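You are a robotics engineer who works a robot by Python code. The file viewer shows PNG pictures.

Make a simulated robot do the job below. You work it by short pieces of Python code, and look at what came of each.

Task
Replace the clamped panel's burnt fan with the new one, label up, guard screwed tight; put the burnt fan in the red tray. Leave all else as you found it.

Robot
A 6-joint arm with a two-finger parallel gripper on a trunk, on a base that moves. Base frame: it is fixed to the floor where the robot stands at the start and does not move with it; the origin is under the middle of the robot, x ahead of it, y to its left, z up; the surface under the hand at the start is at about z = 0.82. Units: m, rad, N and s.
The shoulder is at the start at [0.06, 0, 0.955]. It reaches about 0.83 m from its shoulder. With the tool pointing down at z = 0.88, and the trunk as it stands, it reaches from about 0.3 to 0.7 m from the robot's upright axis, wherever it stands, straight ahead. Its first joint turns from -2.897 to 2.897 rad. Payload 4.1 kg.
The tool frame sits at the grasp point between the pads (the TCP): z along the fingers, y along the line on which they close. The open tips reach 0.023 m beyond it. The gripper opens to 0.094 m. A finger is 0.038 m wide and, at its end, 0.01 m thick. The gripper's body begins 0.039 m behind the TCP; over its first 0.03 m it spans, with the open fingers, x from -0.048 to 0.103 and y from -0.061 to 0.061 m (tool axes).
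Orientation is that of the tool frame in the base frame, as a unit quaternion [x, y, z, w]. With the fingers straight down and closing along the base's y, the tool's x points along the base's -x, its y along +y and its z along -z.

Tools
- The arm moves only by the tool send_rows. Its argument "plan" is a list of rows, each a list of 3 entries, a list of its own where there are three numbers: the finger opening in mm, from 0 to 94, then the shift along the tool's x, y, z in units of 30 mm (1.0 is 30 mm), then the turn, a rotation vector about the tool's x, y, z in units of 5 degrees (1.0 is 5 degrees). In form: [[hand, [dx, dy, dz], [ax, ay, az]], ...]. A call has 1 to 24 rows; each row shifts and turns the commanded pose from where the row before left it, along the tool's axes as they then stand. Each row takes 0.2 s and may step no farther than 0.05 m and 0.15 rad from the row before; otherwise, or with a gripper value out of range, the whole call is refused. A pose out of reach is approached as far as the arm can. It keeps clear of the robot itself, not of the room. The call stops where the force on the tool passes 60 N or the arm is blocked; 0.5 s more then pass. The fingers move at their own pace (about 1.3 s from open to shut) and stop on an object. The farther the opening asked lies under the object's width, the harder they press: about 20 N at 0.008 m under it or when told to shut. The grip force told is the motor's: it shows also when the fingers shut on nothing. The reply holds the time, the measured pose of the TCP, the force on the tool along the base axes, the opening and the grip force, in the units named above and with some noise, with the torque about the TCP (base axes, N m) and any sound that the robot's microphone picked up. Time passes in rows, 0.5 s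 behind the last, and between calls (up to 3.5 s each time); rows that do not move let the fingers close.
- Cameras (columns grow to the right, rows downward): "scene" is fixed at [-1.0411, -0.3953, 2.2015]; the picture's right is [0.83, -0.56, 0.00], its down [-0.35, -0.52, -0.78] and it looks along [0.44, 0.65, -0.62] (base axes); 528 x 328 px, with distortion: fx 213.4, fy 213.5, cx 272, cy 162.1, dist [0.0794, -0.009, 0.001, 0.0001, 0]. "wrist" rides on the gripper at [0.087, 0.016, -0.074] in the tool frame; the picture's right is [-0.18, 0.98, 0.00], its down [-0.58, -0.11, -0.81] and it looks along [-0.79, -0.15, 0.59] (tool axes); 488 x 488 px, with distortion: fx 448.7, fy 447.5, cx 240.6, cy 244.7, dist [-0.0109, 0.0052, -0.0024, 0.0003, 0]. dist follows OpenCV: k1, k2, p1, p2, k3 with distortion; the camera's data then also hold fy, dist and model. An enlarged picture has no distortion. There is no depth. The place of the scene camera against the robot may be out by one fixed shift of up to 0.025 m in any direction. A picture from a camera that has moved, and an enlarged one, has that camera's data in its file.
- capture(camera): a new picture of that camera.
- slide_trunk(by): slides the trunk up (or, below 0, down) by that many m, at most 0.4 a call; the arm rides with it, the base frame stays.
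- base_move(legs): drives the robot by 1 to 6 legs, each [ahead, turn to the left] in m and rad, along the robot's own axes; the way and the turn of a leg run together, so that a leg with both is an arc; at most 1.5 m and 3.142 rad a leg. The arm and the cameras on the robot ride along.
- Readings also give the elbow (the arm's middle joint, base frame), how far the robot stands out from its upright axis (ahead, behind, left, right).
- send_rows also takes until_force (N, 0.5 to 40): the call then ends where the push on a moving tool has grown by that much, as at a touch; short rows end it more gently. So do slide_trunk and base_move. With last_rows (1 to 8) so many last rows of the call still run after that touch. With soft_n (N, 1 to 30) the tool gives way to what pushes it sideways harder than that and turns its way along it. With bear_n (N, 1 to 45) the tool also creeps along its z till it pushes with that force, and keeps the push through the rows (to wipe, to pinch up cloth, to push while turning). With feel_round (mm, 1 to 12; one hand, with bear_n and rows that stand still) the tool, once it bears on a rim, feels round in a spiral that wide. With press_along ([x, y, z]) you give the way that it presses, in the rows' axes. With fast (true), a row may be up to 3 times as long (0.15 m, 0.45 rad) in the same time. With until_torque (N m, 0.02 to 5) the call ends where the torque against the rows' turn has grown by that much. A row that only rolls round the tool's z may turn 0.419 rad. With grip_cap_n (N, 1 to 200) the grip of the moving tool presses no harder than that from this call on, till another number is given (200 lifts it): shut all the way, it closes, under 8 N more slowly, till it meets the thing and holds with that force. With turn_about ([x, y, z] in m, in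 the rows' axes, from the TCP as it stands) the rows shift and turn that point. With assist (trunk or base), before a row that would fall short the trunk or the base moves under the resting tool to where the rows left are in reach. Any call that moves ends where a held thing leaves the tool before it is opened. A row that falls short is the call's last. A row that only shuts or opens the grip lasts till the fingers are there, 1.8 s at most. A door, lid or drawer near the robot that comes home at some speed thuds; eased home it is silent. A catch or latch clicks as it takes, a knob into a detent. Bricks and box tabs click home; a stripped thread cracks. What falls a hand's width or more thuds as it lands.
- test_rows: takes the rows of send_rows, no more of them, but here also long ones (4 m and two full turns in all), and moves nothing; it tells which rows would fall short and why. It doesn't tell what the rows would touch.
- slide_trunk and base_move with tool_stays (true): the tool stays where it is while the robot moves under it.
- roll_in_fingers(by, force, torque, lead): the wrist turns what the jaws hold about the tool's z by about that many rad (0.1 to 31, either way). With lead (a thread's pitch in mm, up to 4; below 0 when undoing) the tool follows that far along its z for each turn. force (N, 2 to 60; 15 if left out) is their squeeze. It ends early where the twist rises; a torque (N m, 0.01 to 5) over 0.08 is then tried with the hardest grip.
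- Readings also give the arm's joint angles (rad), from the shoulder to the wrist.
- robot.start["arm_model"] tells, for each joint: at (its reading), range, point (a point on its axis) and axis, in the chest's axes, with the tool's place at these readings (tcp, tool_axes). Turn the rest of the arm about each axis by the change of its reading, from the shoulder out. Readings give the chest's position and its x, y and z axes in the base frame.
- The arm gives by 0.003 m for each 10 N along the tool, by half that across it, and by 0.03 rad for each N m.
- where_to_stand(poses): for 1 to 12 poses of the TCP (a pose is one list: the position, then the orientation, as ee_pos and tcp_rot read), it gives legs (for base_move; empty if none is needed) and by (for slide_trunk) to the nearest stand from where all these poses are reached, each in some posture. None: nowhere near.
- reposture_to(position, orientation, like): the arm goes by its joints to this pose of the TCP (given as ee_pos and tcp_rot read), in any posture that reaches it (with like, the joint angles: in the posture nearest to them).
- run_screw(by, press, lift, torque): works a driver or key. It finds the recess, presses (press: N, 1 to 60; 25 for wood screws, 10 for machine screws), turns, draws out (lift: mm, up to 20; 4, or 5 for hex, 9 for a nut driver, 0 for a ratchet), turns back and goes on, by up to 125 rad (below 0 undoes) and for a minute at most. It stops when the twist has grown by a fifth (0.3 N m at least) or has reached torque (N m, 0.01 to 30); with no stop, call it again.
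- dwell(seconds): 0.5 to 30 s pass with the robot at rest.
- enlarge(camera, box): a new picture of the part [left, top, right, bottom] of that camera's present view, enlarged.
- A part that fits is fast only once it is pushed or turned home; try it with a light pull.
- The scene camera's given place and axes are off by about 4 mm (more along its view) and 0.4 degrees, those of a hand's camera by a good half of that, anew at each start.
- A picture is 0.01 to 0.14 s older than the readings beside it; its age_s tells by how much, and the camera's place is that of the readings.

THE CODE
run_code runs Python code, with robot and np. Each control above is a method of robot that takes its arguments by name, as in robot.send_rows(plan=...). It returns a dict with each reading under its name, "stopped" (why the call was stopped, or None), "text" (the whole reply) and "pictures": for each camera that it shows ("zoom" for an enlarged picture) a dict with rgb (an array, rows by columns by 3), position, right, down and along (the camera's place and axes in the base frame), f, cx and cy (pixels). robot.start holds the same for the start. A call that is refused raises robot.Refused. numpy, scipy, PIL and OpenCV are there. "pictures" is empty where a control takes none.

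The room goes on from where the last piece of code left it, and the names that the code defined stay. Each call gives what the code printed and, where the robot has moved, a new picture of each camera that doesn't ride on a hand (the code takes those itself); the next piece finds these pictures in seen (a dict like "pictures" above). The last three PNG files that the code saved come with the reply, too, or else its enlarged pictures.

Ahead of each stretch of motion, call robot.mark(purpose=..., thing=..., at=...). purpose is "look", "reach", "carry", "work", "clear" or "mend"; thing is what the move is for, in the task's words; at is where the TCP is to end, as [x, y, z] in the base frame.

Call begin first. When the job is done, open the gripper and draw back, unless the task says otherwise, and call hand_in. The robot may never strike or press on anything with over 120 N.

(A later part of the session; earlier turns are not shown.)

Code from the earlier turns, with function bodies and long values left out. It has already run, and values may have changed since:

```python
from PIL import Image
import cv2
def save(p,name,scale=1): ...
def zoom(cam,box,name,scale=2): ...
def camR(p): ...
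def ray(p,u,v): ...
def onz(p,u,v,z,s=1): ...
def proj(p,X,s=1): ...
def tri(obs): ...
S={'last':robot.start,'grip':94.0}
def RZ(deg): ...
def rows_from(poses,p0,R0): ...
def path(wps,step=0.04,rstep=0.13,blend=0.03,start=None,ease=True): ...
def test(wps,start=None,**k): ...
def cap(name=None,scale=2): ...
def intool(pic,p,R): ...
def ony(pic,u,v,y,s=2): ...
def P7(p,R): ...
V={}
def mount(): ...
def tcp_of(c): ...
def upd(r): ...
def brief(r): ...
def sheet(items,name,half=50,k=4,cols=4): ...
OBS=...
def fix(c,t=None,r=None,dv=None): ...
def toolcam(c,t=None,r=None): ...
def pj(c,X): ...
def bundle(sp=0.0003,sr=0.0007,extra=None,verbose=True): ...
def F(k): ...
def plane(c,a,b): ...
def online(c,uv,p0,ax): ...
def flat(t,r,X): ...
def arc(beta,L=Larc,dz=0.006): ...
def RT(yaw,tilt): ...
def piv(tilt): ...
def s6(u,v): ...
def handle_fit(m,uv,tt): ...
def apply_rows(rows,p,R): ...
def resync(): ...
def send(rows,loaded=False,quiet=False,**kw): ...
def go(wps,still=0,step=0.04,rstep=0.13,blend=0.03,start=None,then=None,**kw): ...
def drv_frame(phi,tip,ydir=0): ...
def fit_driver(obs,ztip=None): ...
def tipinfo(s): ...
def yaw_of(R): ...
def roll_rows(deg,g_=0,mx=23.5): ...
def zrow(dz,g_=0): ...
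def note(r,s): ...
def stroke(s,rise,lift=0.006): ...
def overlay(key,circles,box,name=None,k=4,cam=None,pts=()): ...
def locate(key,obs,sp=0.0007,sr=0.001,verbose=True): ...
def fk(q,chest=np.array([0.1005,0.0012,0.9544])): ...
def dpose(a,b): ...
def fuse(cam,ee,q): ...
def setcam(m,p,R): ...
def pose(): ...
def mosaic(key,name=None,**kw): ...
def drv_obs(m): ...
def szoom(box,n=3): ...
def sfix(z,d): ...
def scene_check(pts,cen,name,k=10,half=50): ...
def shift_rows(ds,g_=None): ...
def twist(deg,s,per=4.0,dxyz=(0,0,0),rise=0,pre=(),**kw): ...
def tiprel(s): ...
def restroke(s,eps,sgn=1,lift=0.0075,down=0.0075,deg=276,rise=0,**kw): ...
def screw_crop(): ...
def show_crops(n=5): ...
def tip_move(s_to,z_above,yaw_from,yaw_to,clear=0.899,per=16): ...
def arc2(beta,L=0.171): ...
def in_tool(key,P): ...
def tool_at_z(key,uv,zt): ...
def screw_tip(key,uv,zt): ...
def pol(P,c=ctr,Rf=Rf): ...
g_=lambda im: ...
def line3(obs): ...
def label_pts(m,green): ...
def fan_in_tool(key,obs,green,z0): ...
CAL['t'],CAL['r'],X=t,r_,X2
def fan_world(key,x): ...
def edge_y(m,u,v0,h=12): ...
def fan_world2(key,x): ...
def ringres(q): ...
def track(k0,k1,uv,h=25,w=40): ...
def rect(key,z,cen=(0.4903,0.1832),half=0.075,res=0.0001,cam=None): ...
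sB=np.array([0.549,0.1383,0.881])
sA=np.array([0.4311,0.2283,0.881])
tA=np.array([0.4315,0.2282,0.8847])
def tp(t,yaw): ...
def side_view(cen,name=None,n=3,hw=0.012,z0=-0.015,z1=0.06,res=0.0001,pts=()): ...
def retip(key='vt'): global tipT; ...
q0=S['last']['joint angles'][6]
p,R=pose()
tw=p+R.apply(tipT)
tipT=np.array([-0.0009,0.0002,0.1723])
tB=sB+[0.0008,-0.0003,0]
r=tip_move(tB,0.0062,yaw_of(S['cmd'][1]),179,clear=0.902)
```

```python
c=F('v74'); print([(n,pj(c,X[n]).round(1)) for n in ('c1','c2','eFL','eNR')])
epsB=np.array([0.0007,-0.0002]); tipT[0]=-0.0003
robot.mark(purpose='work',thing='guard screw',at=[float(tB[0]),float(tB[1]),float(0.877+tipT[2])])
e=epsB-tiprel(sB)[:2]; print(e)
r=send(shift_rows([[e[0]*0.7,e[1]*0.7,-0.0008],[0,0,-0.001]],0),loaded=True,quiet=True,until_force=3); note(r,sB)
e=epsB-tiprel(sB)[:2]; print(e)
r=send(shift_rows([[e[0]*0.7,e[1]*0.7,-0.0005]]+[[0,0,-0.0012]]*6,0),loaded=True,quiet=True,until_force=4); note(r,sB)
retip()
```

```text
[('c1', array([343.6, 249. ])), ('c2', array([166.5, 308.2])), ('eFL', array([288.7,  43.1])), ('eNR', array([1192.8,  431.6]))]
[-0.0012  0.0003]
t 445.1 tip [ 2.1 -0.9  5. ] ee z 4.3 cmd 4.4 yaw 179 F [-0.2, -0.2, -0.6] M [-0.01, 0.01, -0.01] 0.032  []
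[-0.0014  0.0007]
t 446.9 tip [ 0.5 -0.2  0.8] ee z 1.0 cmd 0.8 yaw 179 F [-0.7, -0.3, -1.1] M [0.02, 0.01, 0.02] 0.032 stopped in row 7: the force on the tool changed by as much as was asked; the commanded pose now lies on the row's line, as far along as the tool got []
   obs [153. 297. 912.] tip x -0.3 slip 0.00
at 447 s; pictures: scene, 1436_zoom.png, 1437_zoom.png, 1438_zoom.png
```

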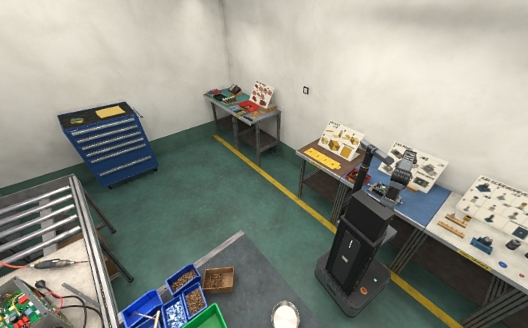

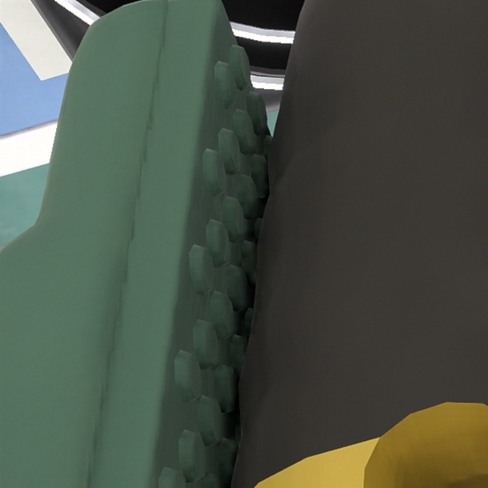

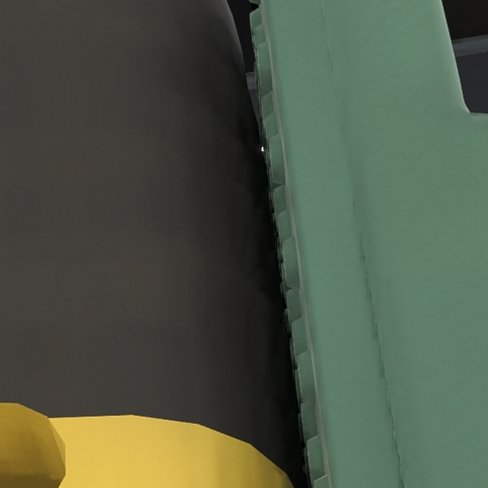

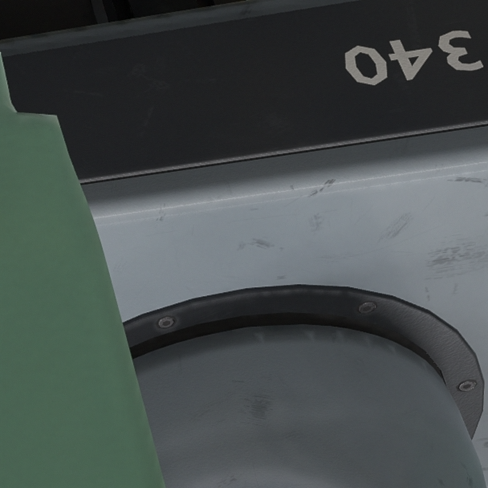

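```python
r=twist(-276,sB,per=16,dxyz=(0,0,-0.0035),rise=-0.0012,until_torque=0.2); retip()
epsB=np.array([0.0004,0.0001])
if not r['stopped'] and -0.002<tiprel(sB)[2]<0.0008:
    for i in range(2):
        dn=0.0085+np.clip((7-r['force'][2])*0.0003,-0.001,0.001)+0.0003
        r=restroke(sB,epsB,sgn=-1,lift=0.0085,down=dn,deg=276,rise=-0.0006,until_torque=0.2); retip()
        if r['stopped'] or tiprel(sB)[2]>0.0003: break
Image.fromarray(V['vt']['rgb'][::2,::2]).save('a.png')
```

```text
t 450.9 tip [ 1.1  0.5 -0.5] ee z -0.2 cmd -3.9 yaw -97 F [1.7, -1.8, 6.8] M [-0.12, -0.14, 0.0] 0.032  []
   obs [155. 299. 910.] tip x -0.9 slip -0.00
t 454.5 tip [ 0.4 -0.8  4.6] ee z 4.7 cmd 4.6 yaw 179 F [0.1, -0.9, -2.1] M [-0.04, 0.04, 0.01] 0.032  []
t 459.1 tip [ 1.2  0.2 -1.2] ee z -1.9 cmd -4.9 yaw -97 F [0.2, -0.7, 7.6] M [-0.06, -0.03, -0.01] 0.0317  []
   obs [157. 301. 913.] tip x -1.0 slip -0.00
t 462.4 tip [1.3 0.5 4.2] ee z 4.0 cmd 3.7 yaw 179 F [0.2, 0.3, -0.8] M [0.01, 0.02, -0.01] 0.0317  []
t 467.3 tip [ 0.3  0.3 -2.4] ee z -1.4 cmd -5.6 yaw -97 F [1.3, 0.8, 5.0] M [-0.01, -0.21, 0.02] 0.0316  []
   obs [159. 303. 916.] tip x -1.0 slip -0.00
at 467 s; pictures: scene, a.png
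```

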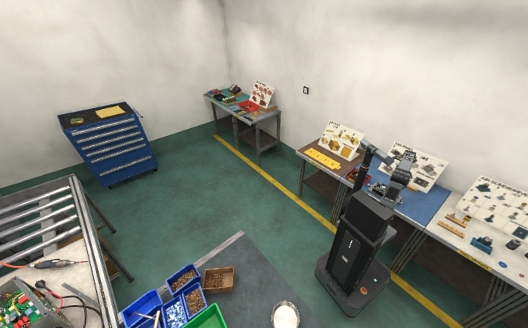

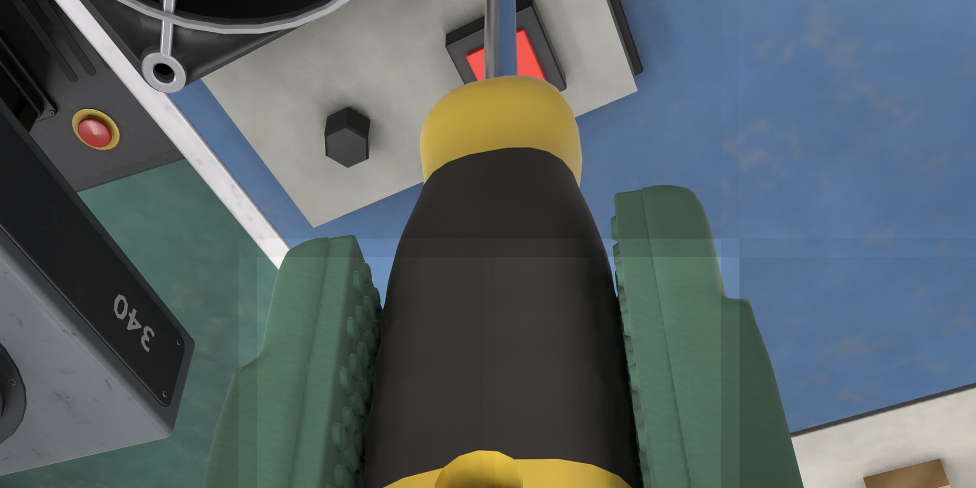

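```python
epsB=np.array([0.0006,0.0002])
for i in range(3):
    dn=0.0085+np.clip((7-r['force'][2])*0.0003,-0.001,0.001)+0.0002; z0=tiprel(sB)[2]
    r=restroke(sB,epsB,sgn=-1,lift=0.0085,down=dn,deg=276,rise=-0.0006,until_torque=0.15); retip()
    if r['stopped'] or tiprel(sB)[2]>z0+0.0008: break
Image.fromarray(V['vt']['rgb'][::2,::2]).save('a.png')
```

```text
t 470.7 tip [0.1 0.5 4.5] ee z 4.5 cmd 2.9 yaw 179 F [-0.2, -0.1, -0.9] M [0.01, -0.01, -0.01] 0.0316  []
t 475.2 tip [ 0.2  1.  -2.3] ee z -1.9 cmd -7.0 yaw -97 F [0.4, 0.0, 6.5] M [0.03, 0.08, -0.01] 0.0316  []
   obs [160. 304. 917.] tip x -1.1 slip 0.00
t 478.6 tip [-0.2  1.1  3.4] ee z 3.6 cmd 1.5 yaw 179 F [-0.3, -0.5, -0.8] M [0.01, -0.03, 0.0] 0.0316  []
t 483.3 tip [ 0.2 -0.4 -3.3] ee z -2.8 cmd -7.9 yaw -97 F [-0.3, 2.3, 5.0] M [0.21, 0.13, 0.01] 0.0316  []
   obs [157. 303. 922.] tip x -0.1 slip 0.00
t 486.7 tip [2.  0.7 3.5] ee z 4.0 cmd 0.6 yaw 179 F [0.3, -0.4, -1.6] M [0.02, 0.02, -0.02] 0.0316  []
t 491.4 tip [ 0.3 -0.7 -4.1] ee z -4.2 cmd -9.3 yaw -97 F [0.7, 0.6, 4.5] M [0.11, -0.08, 0.03] 0.0316  []
   obs [156. 302. 924.] tip x 0.3 slip 0.00
at 491 s; pictures: scene, a.png
```

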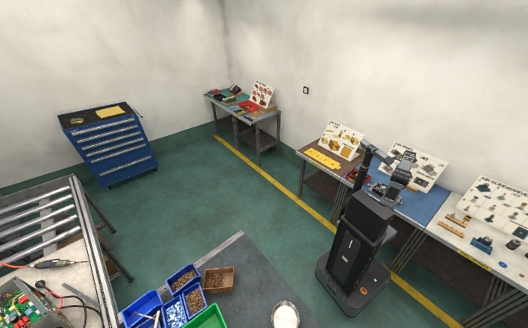

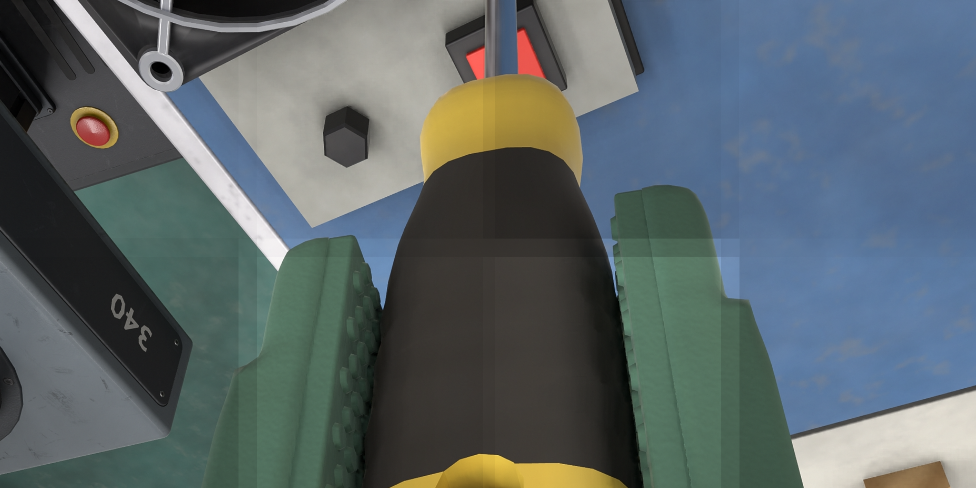

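```python
r=twist(276,sB,per=21,pre=[(0,0,0.0085)],fast=True)
e=np.array([0.0004,0.0002])-tiprel(sB)[:2]
r=twist(-160,sB,per=8,pre=[(e[0],e[1],-0.001),(0,0,-0.0025),(0,0,-0.004),(0,0,-0.004)],rise=-0.0004,until_torque=0.45); retip()
if not r['stopped'] and tiprel(sB)[2]<-0.003:
    r=twist(-115,sB,per=5,dxyz=(0,0,-float(np.clip((13-r['force'][2])*0.0003,0,0.002))),rise=-0.0003,until_torque=max(0.05,0.5-abs(r['moment'][2]))); retip()
print(r['text'])
Image.fromarray(V['vt']['rgb'][::2,::2]).save('a.png')
```

```text
t 494.7 tip [-0.4 -0.1  1.5] ee z 1.0 cmd -0.8 yaw 179 F [-0.4, -1.5, -1.2] M [0.03, -0.01, 0.04] 0.0316  []
t 499.9 tip [ 0.2  0.7 -4.4] ee z -4.5 cmd -12.7 yaw 19 F [-0.4, -1.0, 12.0] M [-0.08, -0.06, 0.05] 0.0316  []
   obs [153. 301. 931.] tip x 1.6 slip 0.00
t 505.9 tip [-0.8  1.4 -4.7] ee z -4.8 cmd -13.2 yaw -54 F [-0.1, -1.2, 0.0] M [0.02, 0.04, 0.01] 0.0317 stopped in row 16: the torque grew by the amount asked; the commanded pose is now the measured one []
   obs [157. 304. 932.] tip x 1.0 slip 0.00
clock: 505.9
ee_pos: [0.5474, 0.1379, 1.0485]
tcp_rot: [0.457, 0.89, 0.001, 0.004]
force: [-0.1, -1.2, 0.0]
moment: [0.02, 0.04, 0.01]
grip_width: 0.0317
gripper_force: 17.4
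joint angles: [-0.346, 0.119, 0.0, 1.663, -0.005, 1.353, 1.297]
elbow: [0.2276, 0.027, 1.2587]
joints allow a turn about the tool's z of: [1.571, -4.189]
trunk travel left (down, up): [-0.385, 0.205]
robot x, y, heading: [0.1013, 0.0034, -0.001]
stands out: [0.501, 0.255, 0.276, 0.268]
chest position: [0.1003, -0.0005, 0.9556]
chest axes: [[1.0, 0.0, 0.0001], [0.0, 1.0, -0.0001], [-0.0001, 0.0001, 1.0]]
stopped in row 16: the torque grew by the amount asked; the commanded pose is now the measured one
at 506 s; pictures: scene, a.png
```

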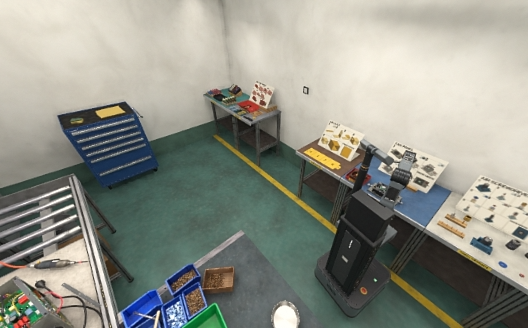

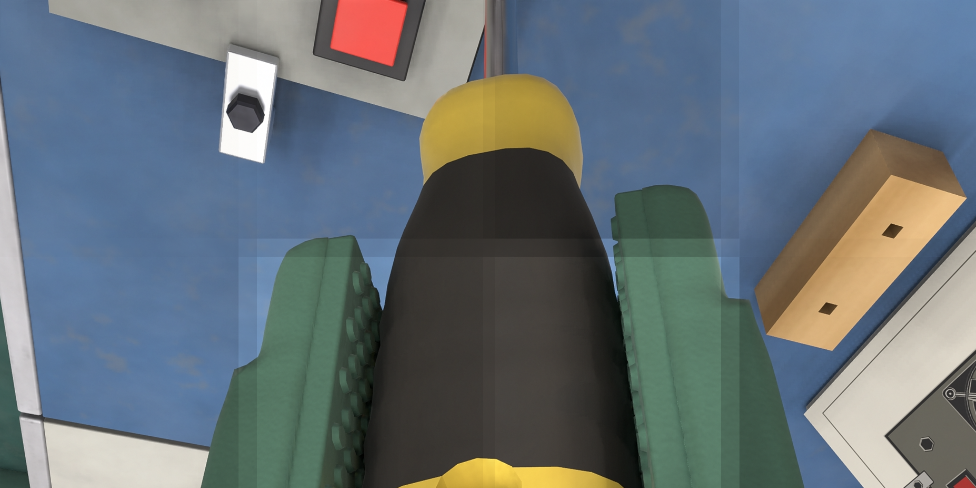

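```python
resync(); tipT=np.array([0.0005,0.0002,0.1718])
hd=np.array([np.cos(np.radians(96.6)),np.sin(np.radians(96.6)),0]); T0=np.array([0.6575,0.326,0.820]); RL_=RZ(96.6)
endp=arc2(8,0.171); endp[2]=0.8438
robot.mark(purpose='carry',thing='screwdriver',at=[float(x) for x in endp])
cp,cR=S['cmd']; t0=cp+cR.apply(tipT); y0=yaw_of(cR)
rows=shift_rows([[0,0,0.008]],0); c1=(cp+[0,0,0.008],cR)
rr,_=path([tp([t0[0]+0.002,t0[1]+0.001,0.905],y0+8),tp([0.615,0.21,0.895],20),tp([T0[0],T0[1],0.845],92),tp([T0[0],T0[1],0.8235],96.6)],0.035,0.145,0.012,c1)
rows+=rr; print(len(rows),robot.test_rows(plan=rows)['text'][:200])
r=send(rows,loaded=True)
if not r['stopped']: r=send(shift_rows([[0,0,-0.0015]]*6,0),loaded=True,until_force=3)
p,R=pose(); print(p,p+R.apply(tipT)); retip()
Image.fromarray(V['vt']['rgb'][::2,::2]).save('a.png')
```

```text
21 every row is in reach
t 510.6 pos [0.6575 0.3272 0.9928] z [-0.0001  0.002  -1.    ] yaw 96.79 F [0.3, -0.2, -0.7] M [0.01, 0.0, -0.02] w 0.0317 gf 17.3 stop None
t 512.2 pos [0.6583 0.3266 0.9908] z [ 0.0012  0.0004 -1.    ] yaw 96.74 F [0.1, -0.4, 0.5] M [0.02, -0.02, 0.01] w 0.0317 gf 17.2 stop stopped in row 6: the force on the tool changed by as much as was asked; the commanded pose now lies on the row's line, as far along as the tool got
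   > stopped in row 6: the force on the tool changed by as much as was asked; the commanded pose now lies on the row's line, as far along as the tool got
[0.6583 0.3266 0.9908] [0.6583 0.3261 0.819 ]
   obs [162. 303. 932.] tip x 0.4 slip 0.02
at 512 s; pictures: scene, a.png
```

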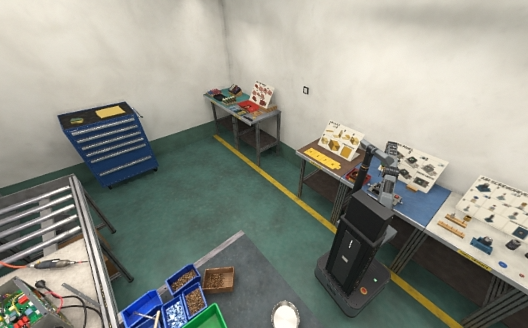

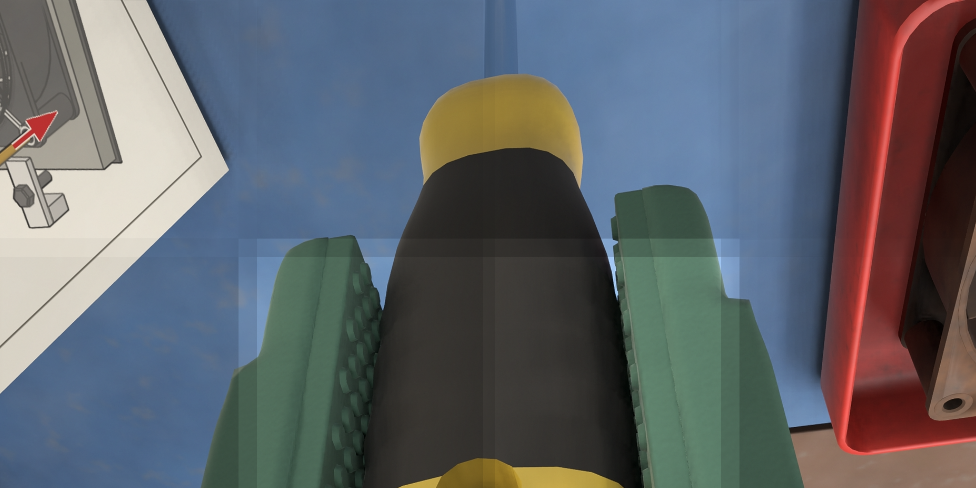

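```python
T0=np.array([0.6582,0.3262,0.820])
bs=[90,87,82]+list(np.linspace(75,19,9))+[13]
seq=[(arc2(b,0.1675+0.0013*(90-b)/77),RL_,0) for b in bs]
r=send(rows_from(seq,*S['cmd']),loaded=True)
m=mosaic('v75'); print(pose()[0])
Image.fromarray(np.hstack([V['v26']['rgb'][::2,::2],m['rgb'][::2,::2]])).save('a.png')
zoom('scene',[360,160,434,206],'b.png')
```

```text
t 515.1 pos [0.677  0.1627 0.8572] z [-0.0014  0.0094 -1.    ] yaw 96.78 F [1.1, -0.2, 1.3] M [0.24, 0.01, -0.01] w 0.0317 gf 17.1 stop None
[0.677  0.1627 0.8572]
at 515 s; pictures: scene, a.png, b.png
```

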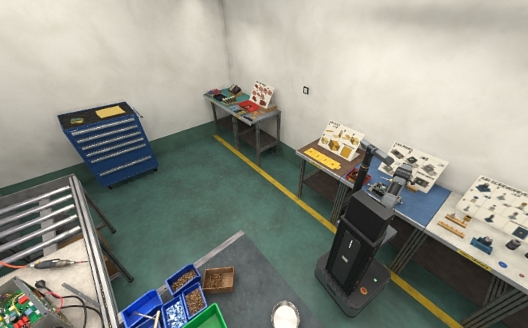

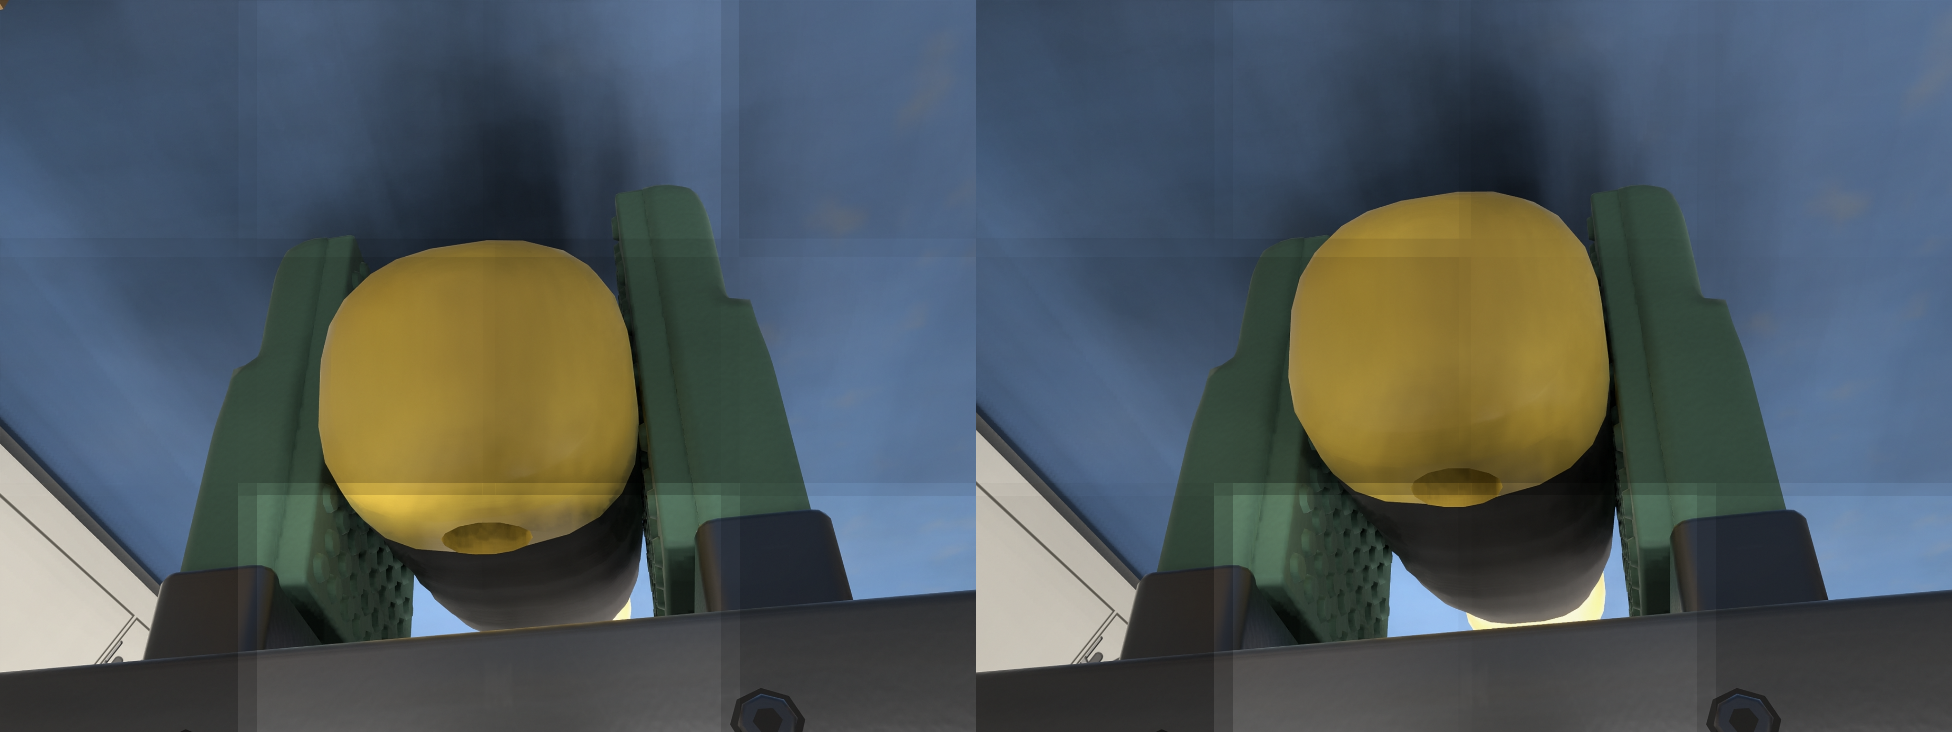

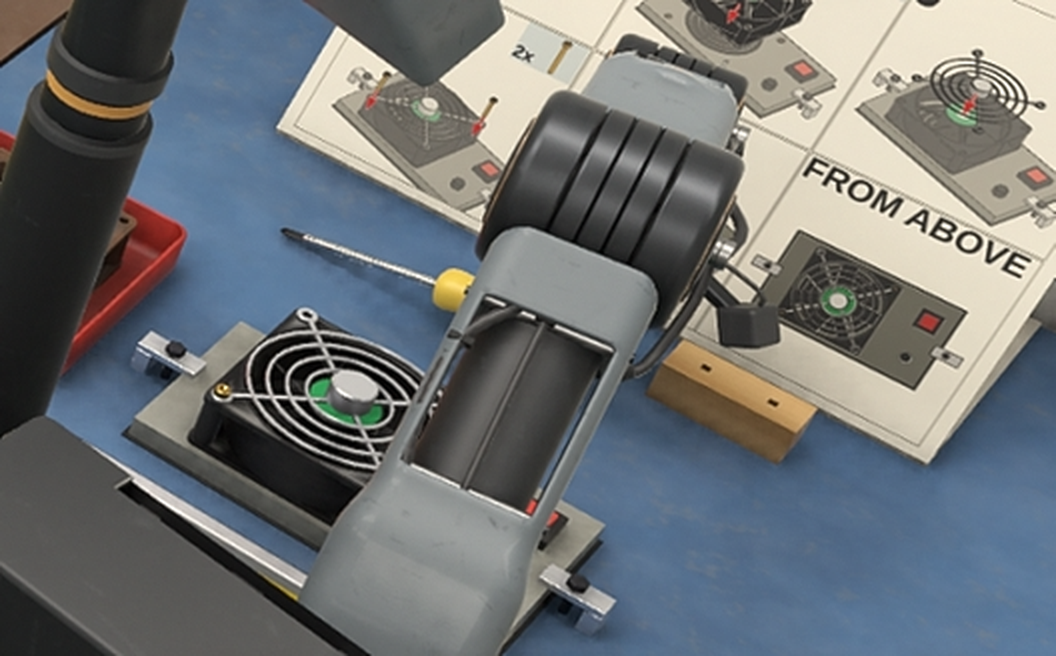

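```python
cp=S['cmd'][0]; dzz=0.8442-cp[2]
r=send(shift_rows([np.r_[-hd[:2]*0.0009,dzz*0.4],np.r_[-hd[:2]*0.0006,dzz*0.3],np.r_[-hd[:2]*0.0003,dzz*0.17],[0,0,dzz*0.13]],0),loaded=True,until_force=4)
p=pose()[0]; assert p[2]<0.848
home=np.array([0.3845,0.1389,1.0605])
robot.mark(purpose='clear',thing='screwdriver',at=[float(x) for x in home])
r=send([[36.0,[0,0,0],[0,0,0]],[48.0,[0,0,0],[0,0,0]]],loaded=True)
cp,cR=S['cmd']
rows,_=path([(cp+[0,0,0.05],cR,54),(cp+[-0.015,-0.001,0.12],RZ(88),66),(home,RZ(10.3),94)],0.035,0.14,0.02,S['cmd'])
t=robot.test_rows(plan=rows)['text']; print(len(rows),t[:300])
if 'every row is in reach' in t:
    r=send(rows)
    m=mosaic('v76','a.png'); print(pose()[0])
    zoom('scene',[345,150,450,215],'b.png')
```

```text
t 516.3 pos [0.6775 0.1605 0.8446] z [-0.0015  0.0091 -1.    ] yaw 96.77 F [0.0, -0.7, 1.5] M [0.23, 0.03, 0.12] w 0.0317 gf 17.7 stop None
t 517.7 pos [0.6767 0.1612 0.8441] z [ 0.0002 -0.002  -1.    ] yaw 96.89 F [0.7, 0.7, 0.2] M [-0.03, -0.01, 0.01] w 0.048 gf 0.1 stop None
   > mean force: [0.11, -0.15, 0.35]
15 every row is in reach
t 521.1 pos [0.3844 0.1372 1.0604] z [ 0.0018 -0.0038 -1.    ] yaw 10.53 F [-0.5, -0.3, 0.1] M [0.02, 0.0, -0.04] w 0.0924 gf 0.1 stop None
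[0.3844 0.1372 1.0604]
at 521 s; pictures: scene, a.png, b.png
```

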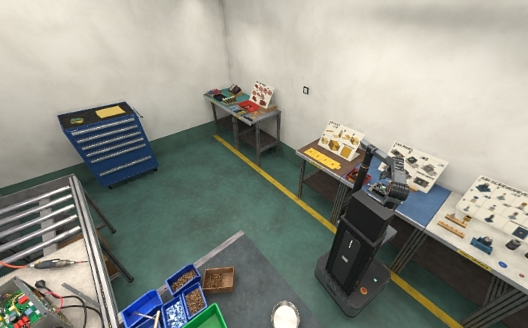

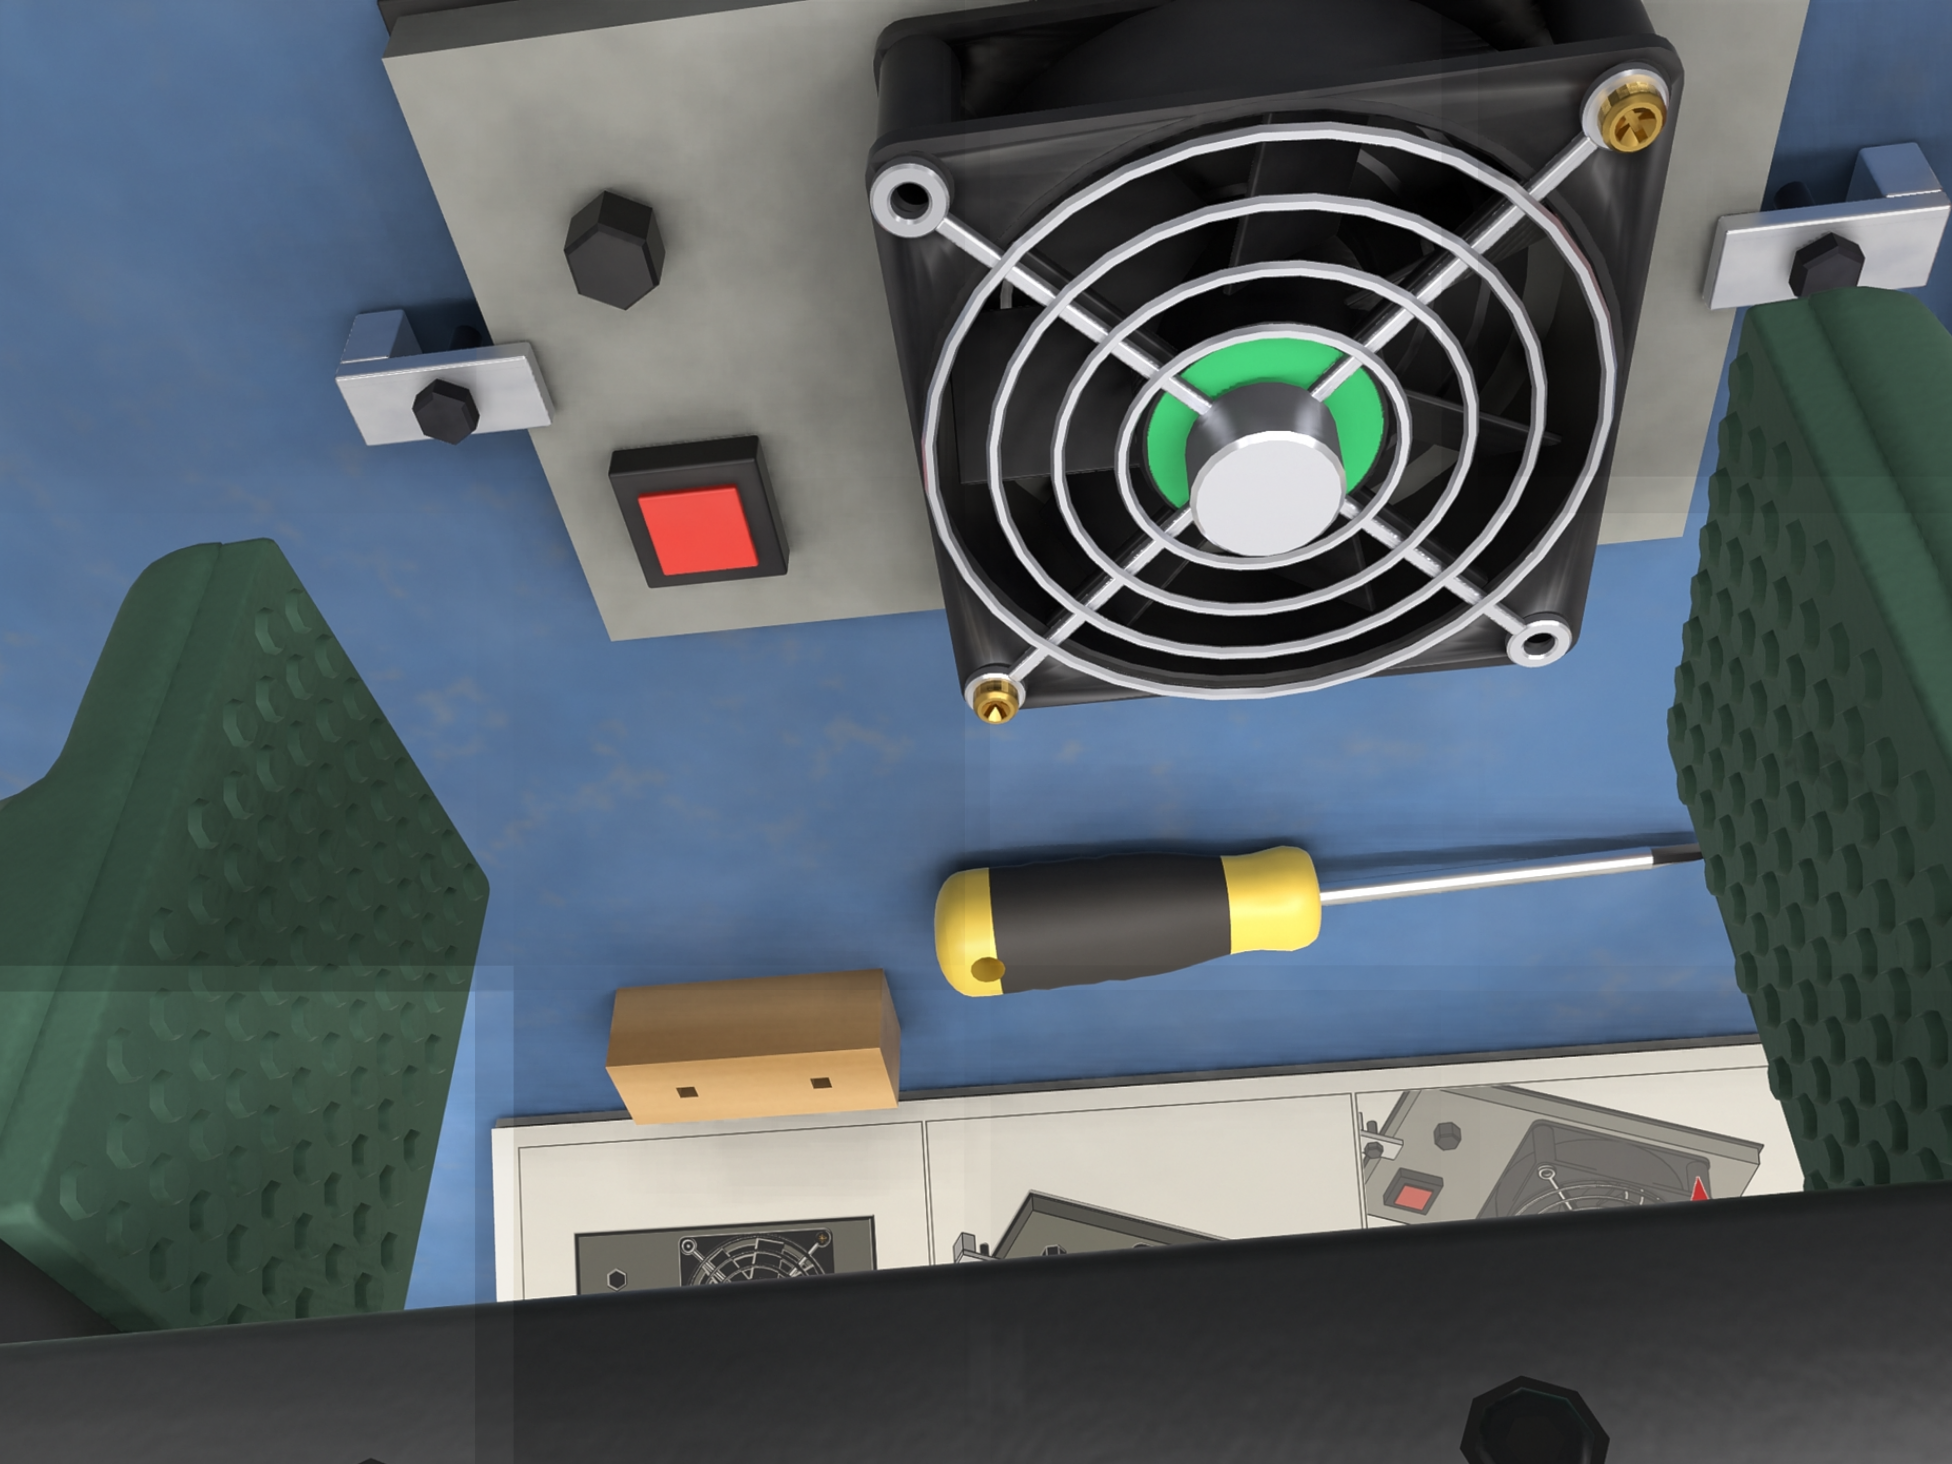

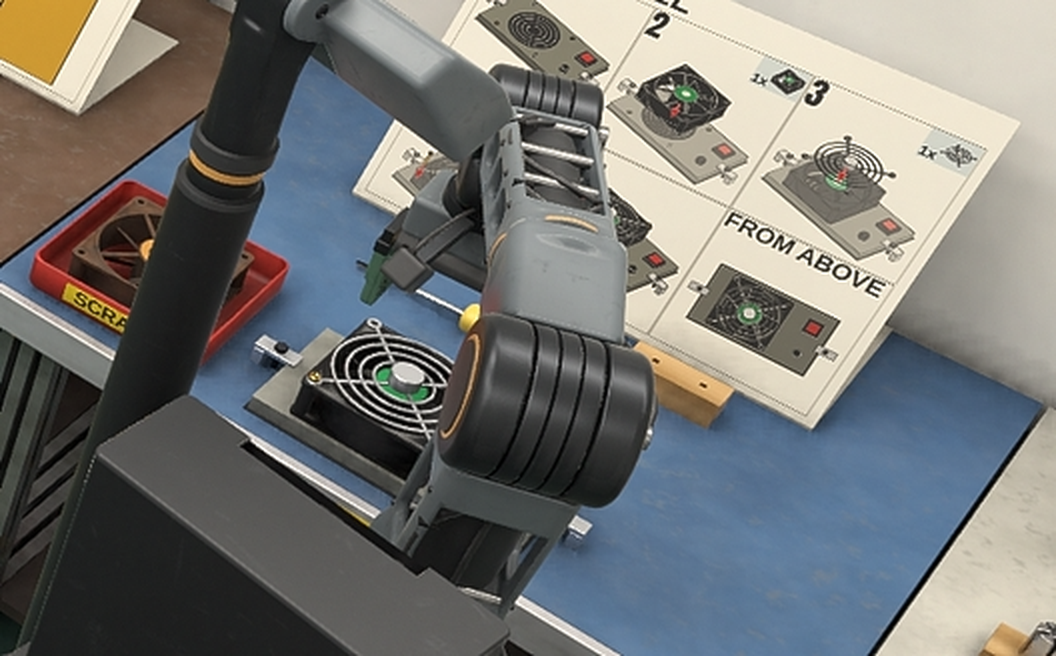

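```python
ob=[(n,track('v1','v76',uv,h=14,w=40)) for n,uv in OBS['v1'].items() if n in ('pFR','pFL','r0','r1','r2','c1','b1','b2','b3','b4','h1','h2')]
c=locate('v76',[(n,t[0]) for n,t in ob if t[1]>0.9],sp=0.001,sr=0.002)
items=[]
for k_ in ('v1','v76'):
    for n in ('sA','sB','eNR','r0'): items.append((k_,n,*pj(F(k_),X[n])))
sheet(items,'a.png',half=60,k=4,cols=4)
hh=onz(c,987,969,X['hh'][2]); bl=onz(c,1652,857,0.8245); print('driver',hh,X['hh'],bl,np.degrees(np.arctan2(*(bl-hh)[1::-1])))
s0=robot.start['pictures']['scene']['rgb']; s1=robot.capture(camera='scene')['pictures']['scene']['rgb']
Image.fromarray(np.hstack([cv2.resize(s[100:328,290:528],None,fx=4,fy=4,interpolation=cv2.INTER_CUBIC) for s in (s0,s1)])).save('b.png')
```

```text
v76 pose correction [ 0.15 -0.3  -0.36  0.27 -1.05 -0.47] res [ 0.4 -1.4 -0.5  0.4 -0.1 -0.2 -0.2  0.5  0.   0.5  0.2  0.4  0.2 -0.5
  0.1  0.6 -0.2 -0.3  0.3 -0.2 -0.2  0.2]
driver [0.674  0.1374 0.8516] [0.6779 0.1406 0.8516] [0.6595 0.3128 0.8245] 94.73415889387611
at 521 s; pictures: a.png, b.png
```

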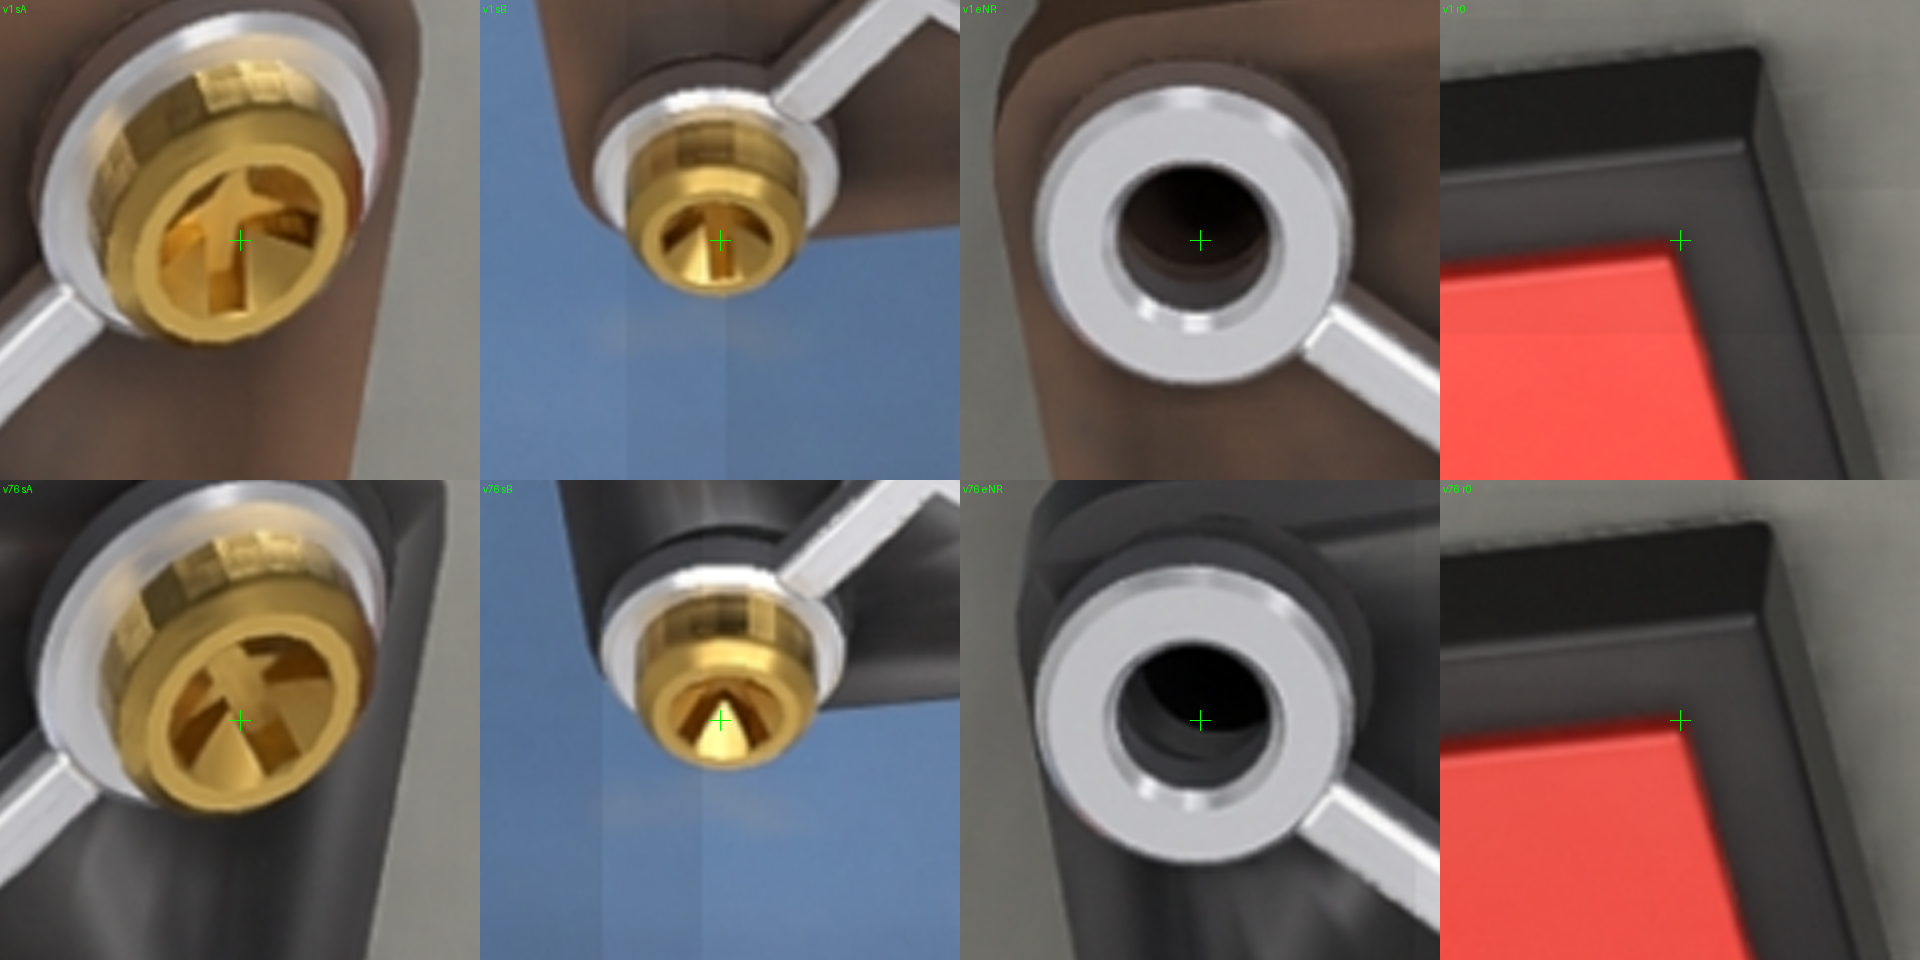

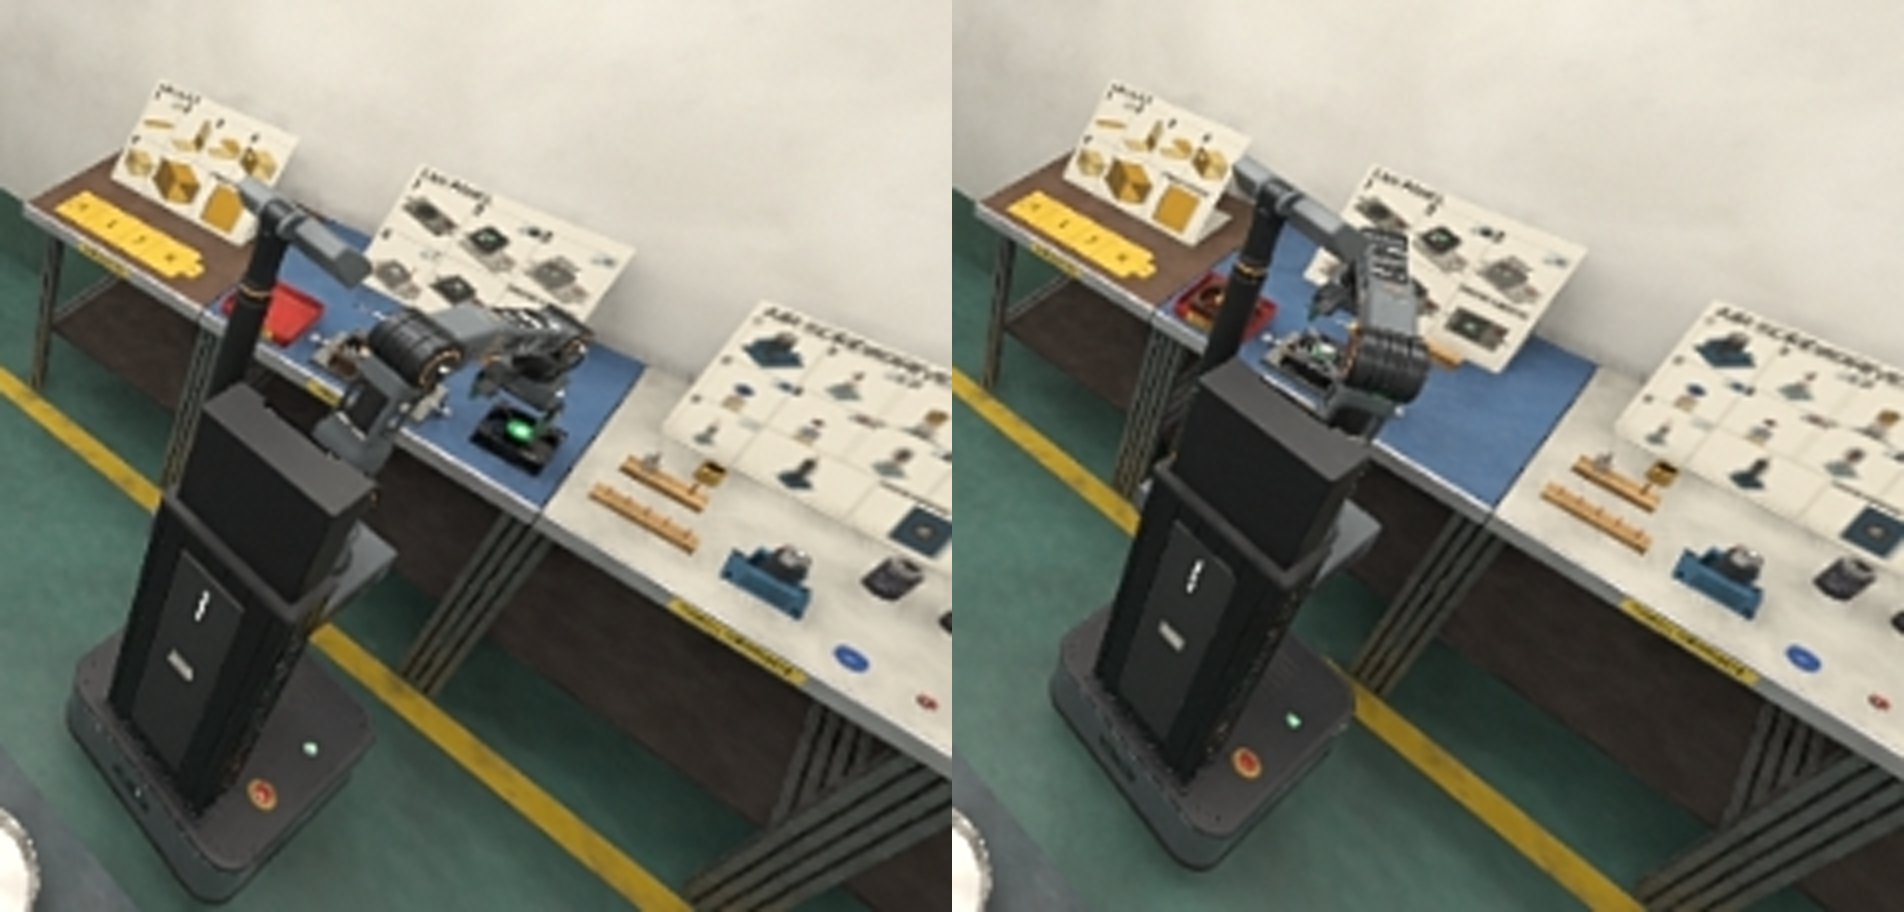

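Request:
hand_in()

```text
Handed in.
```

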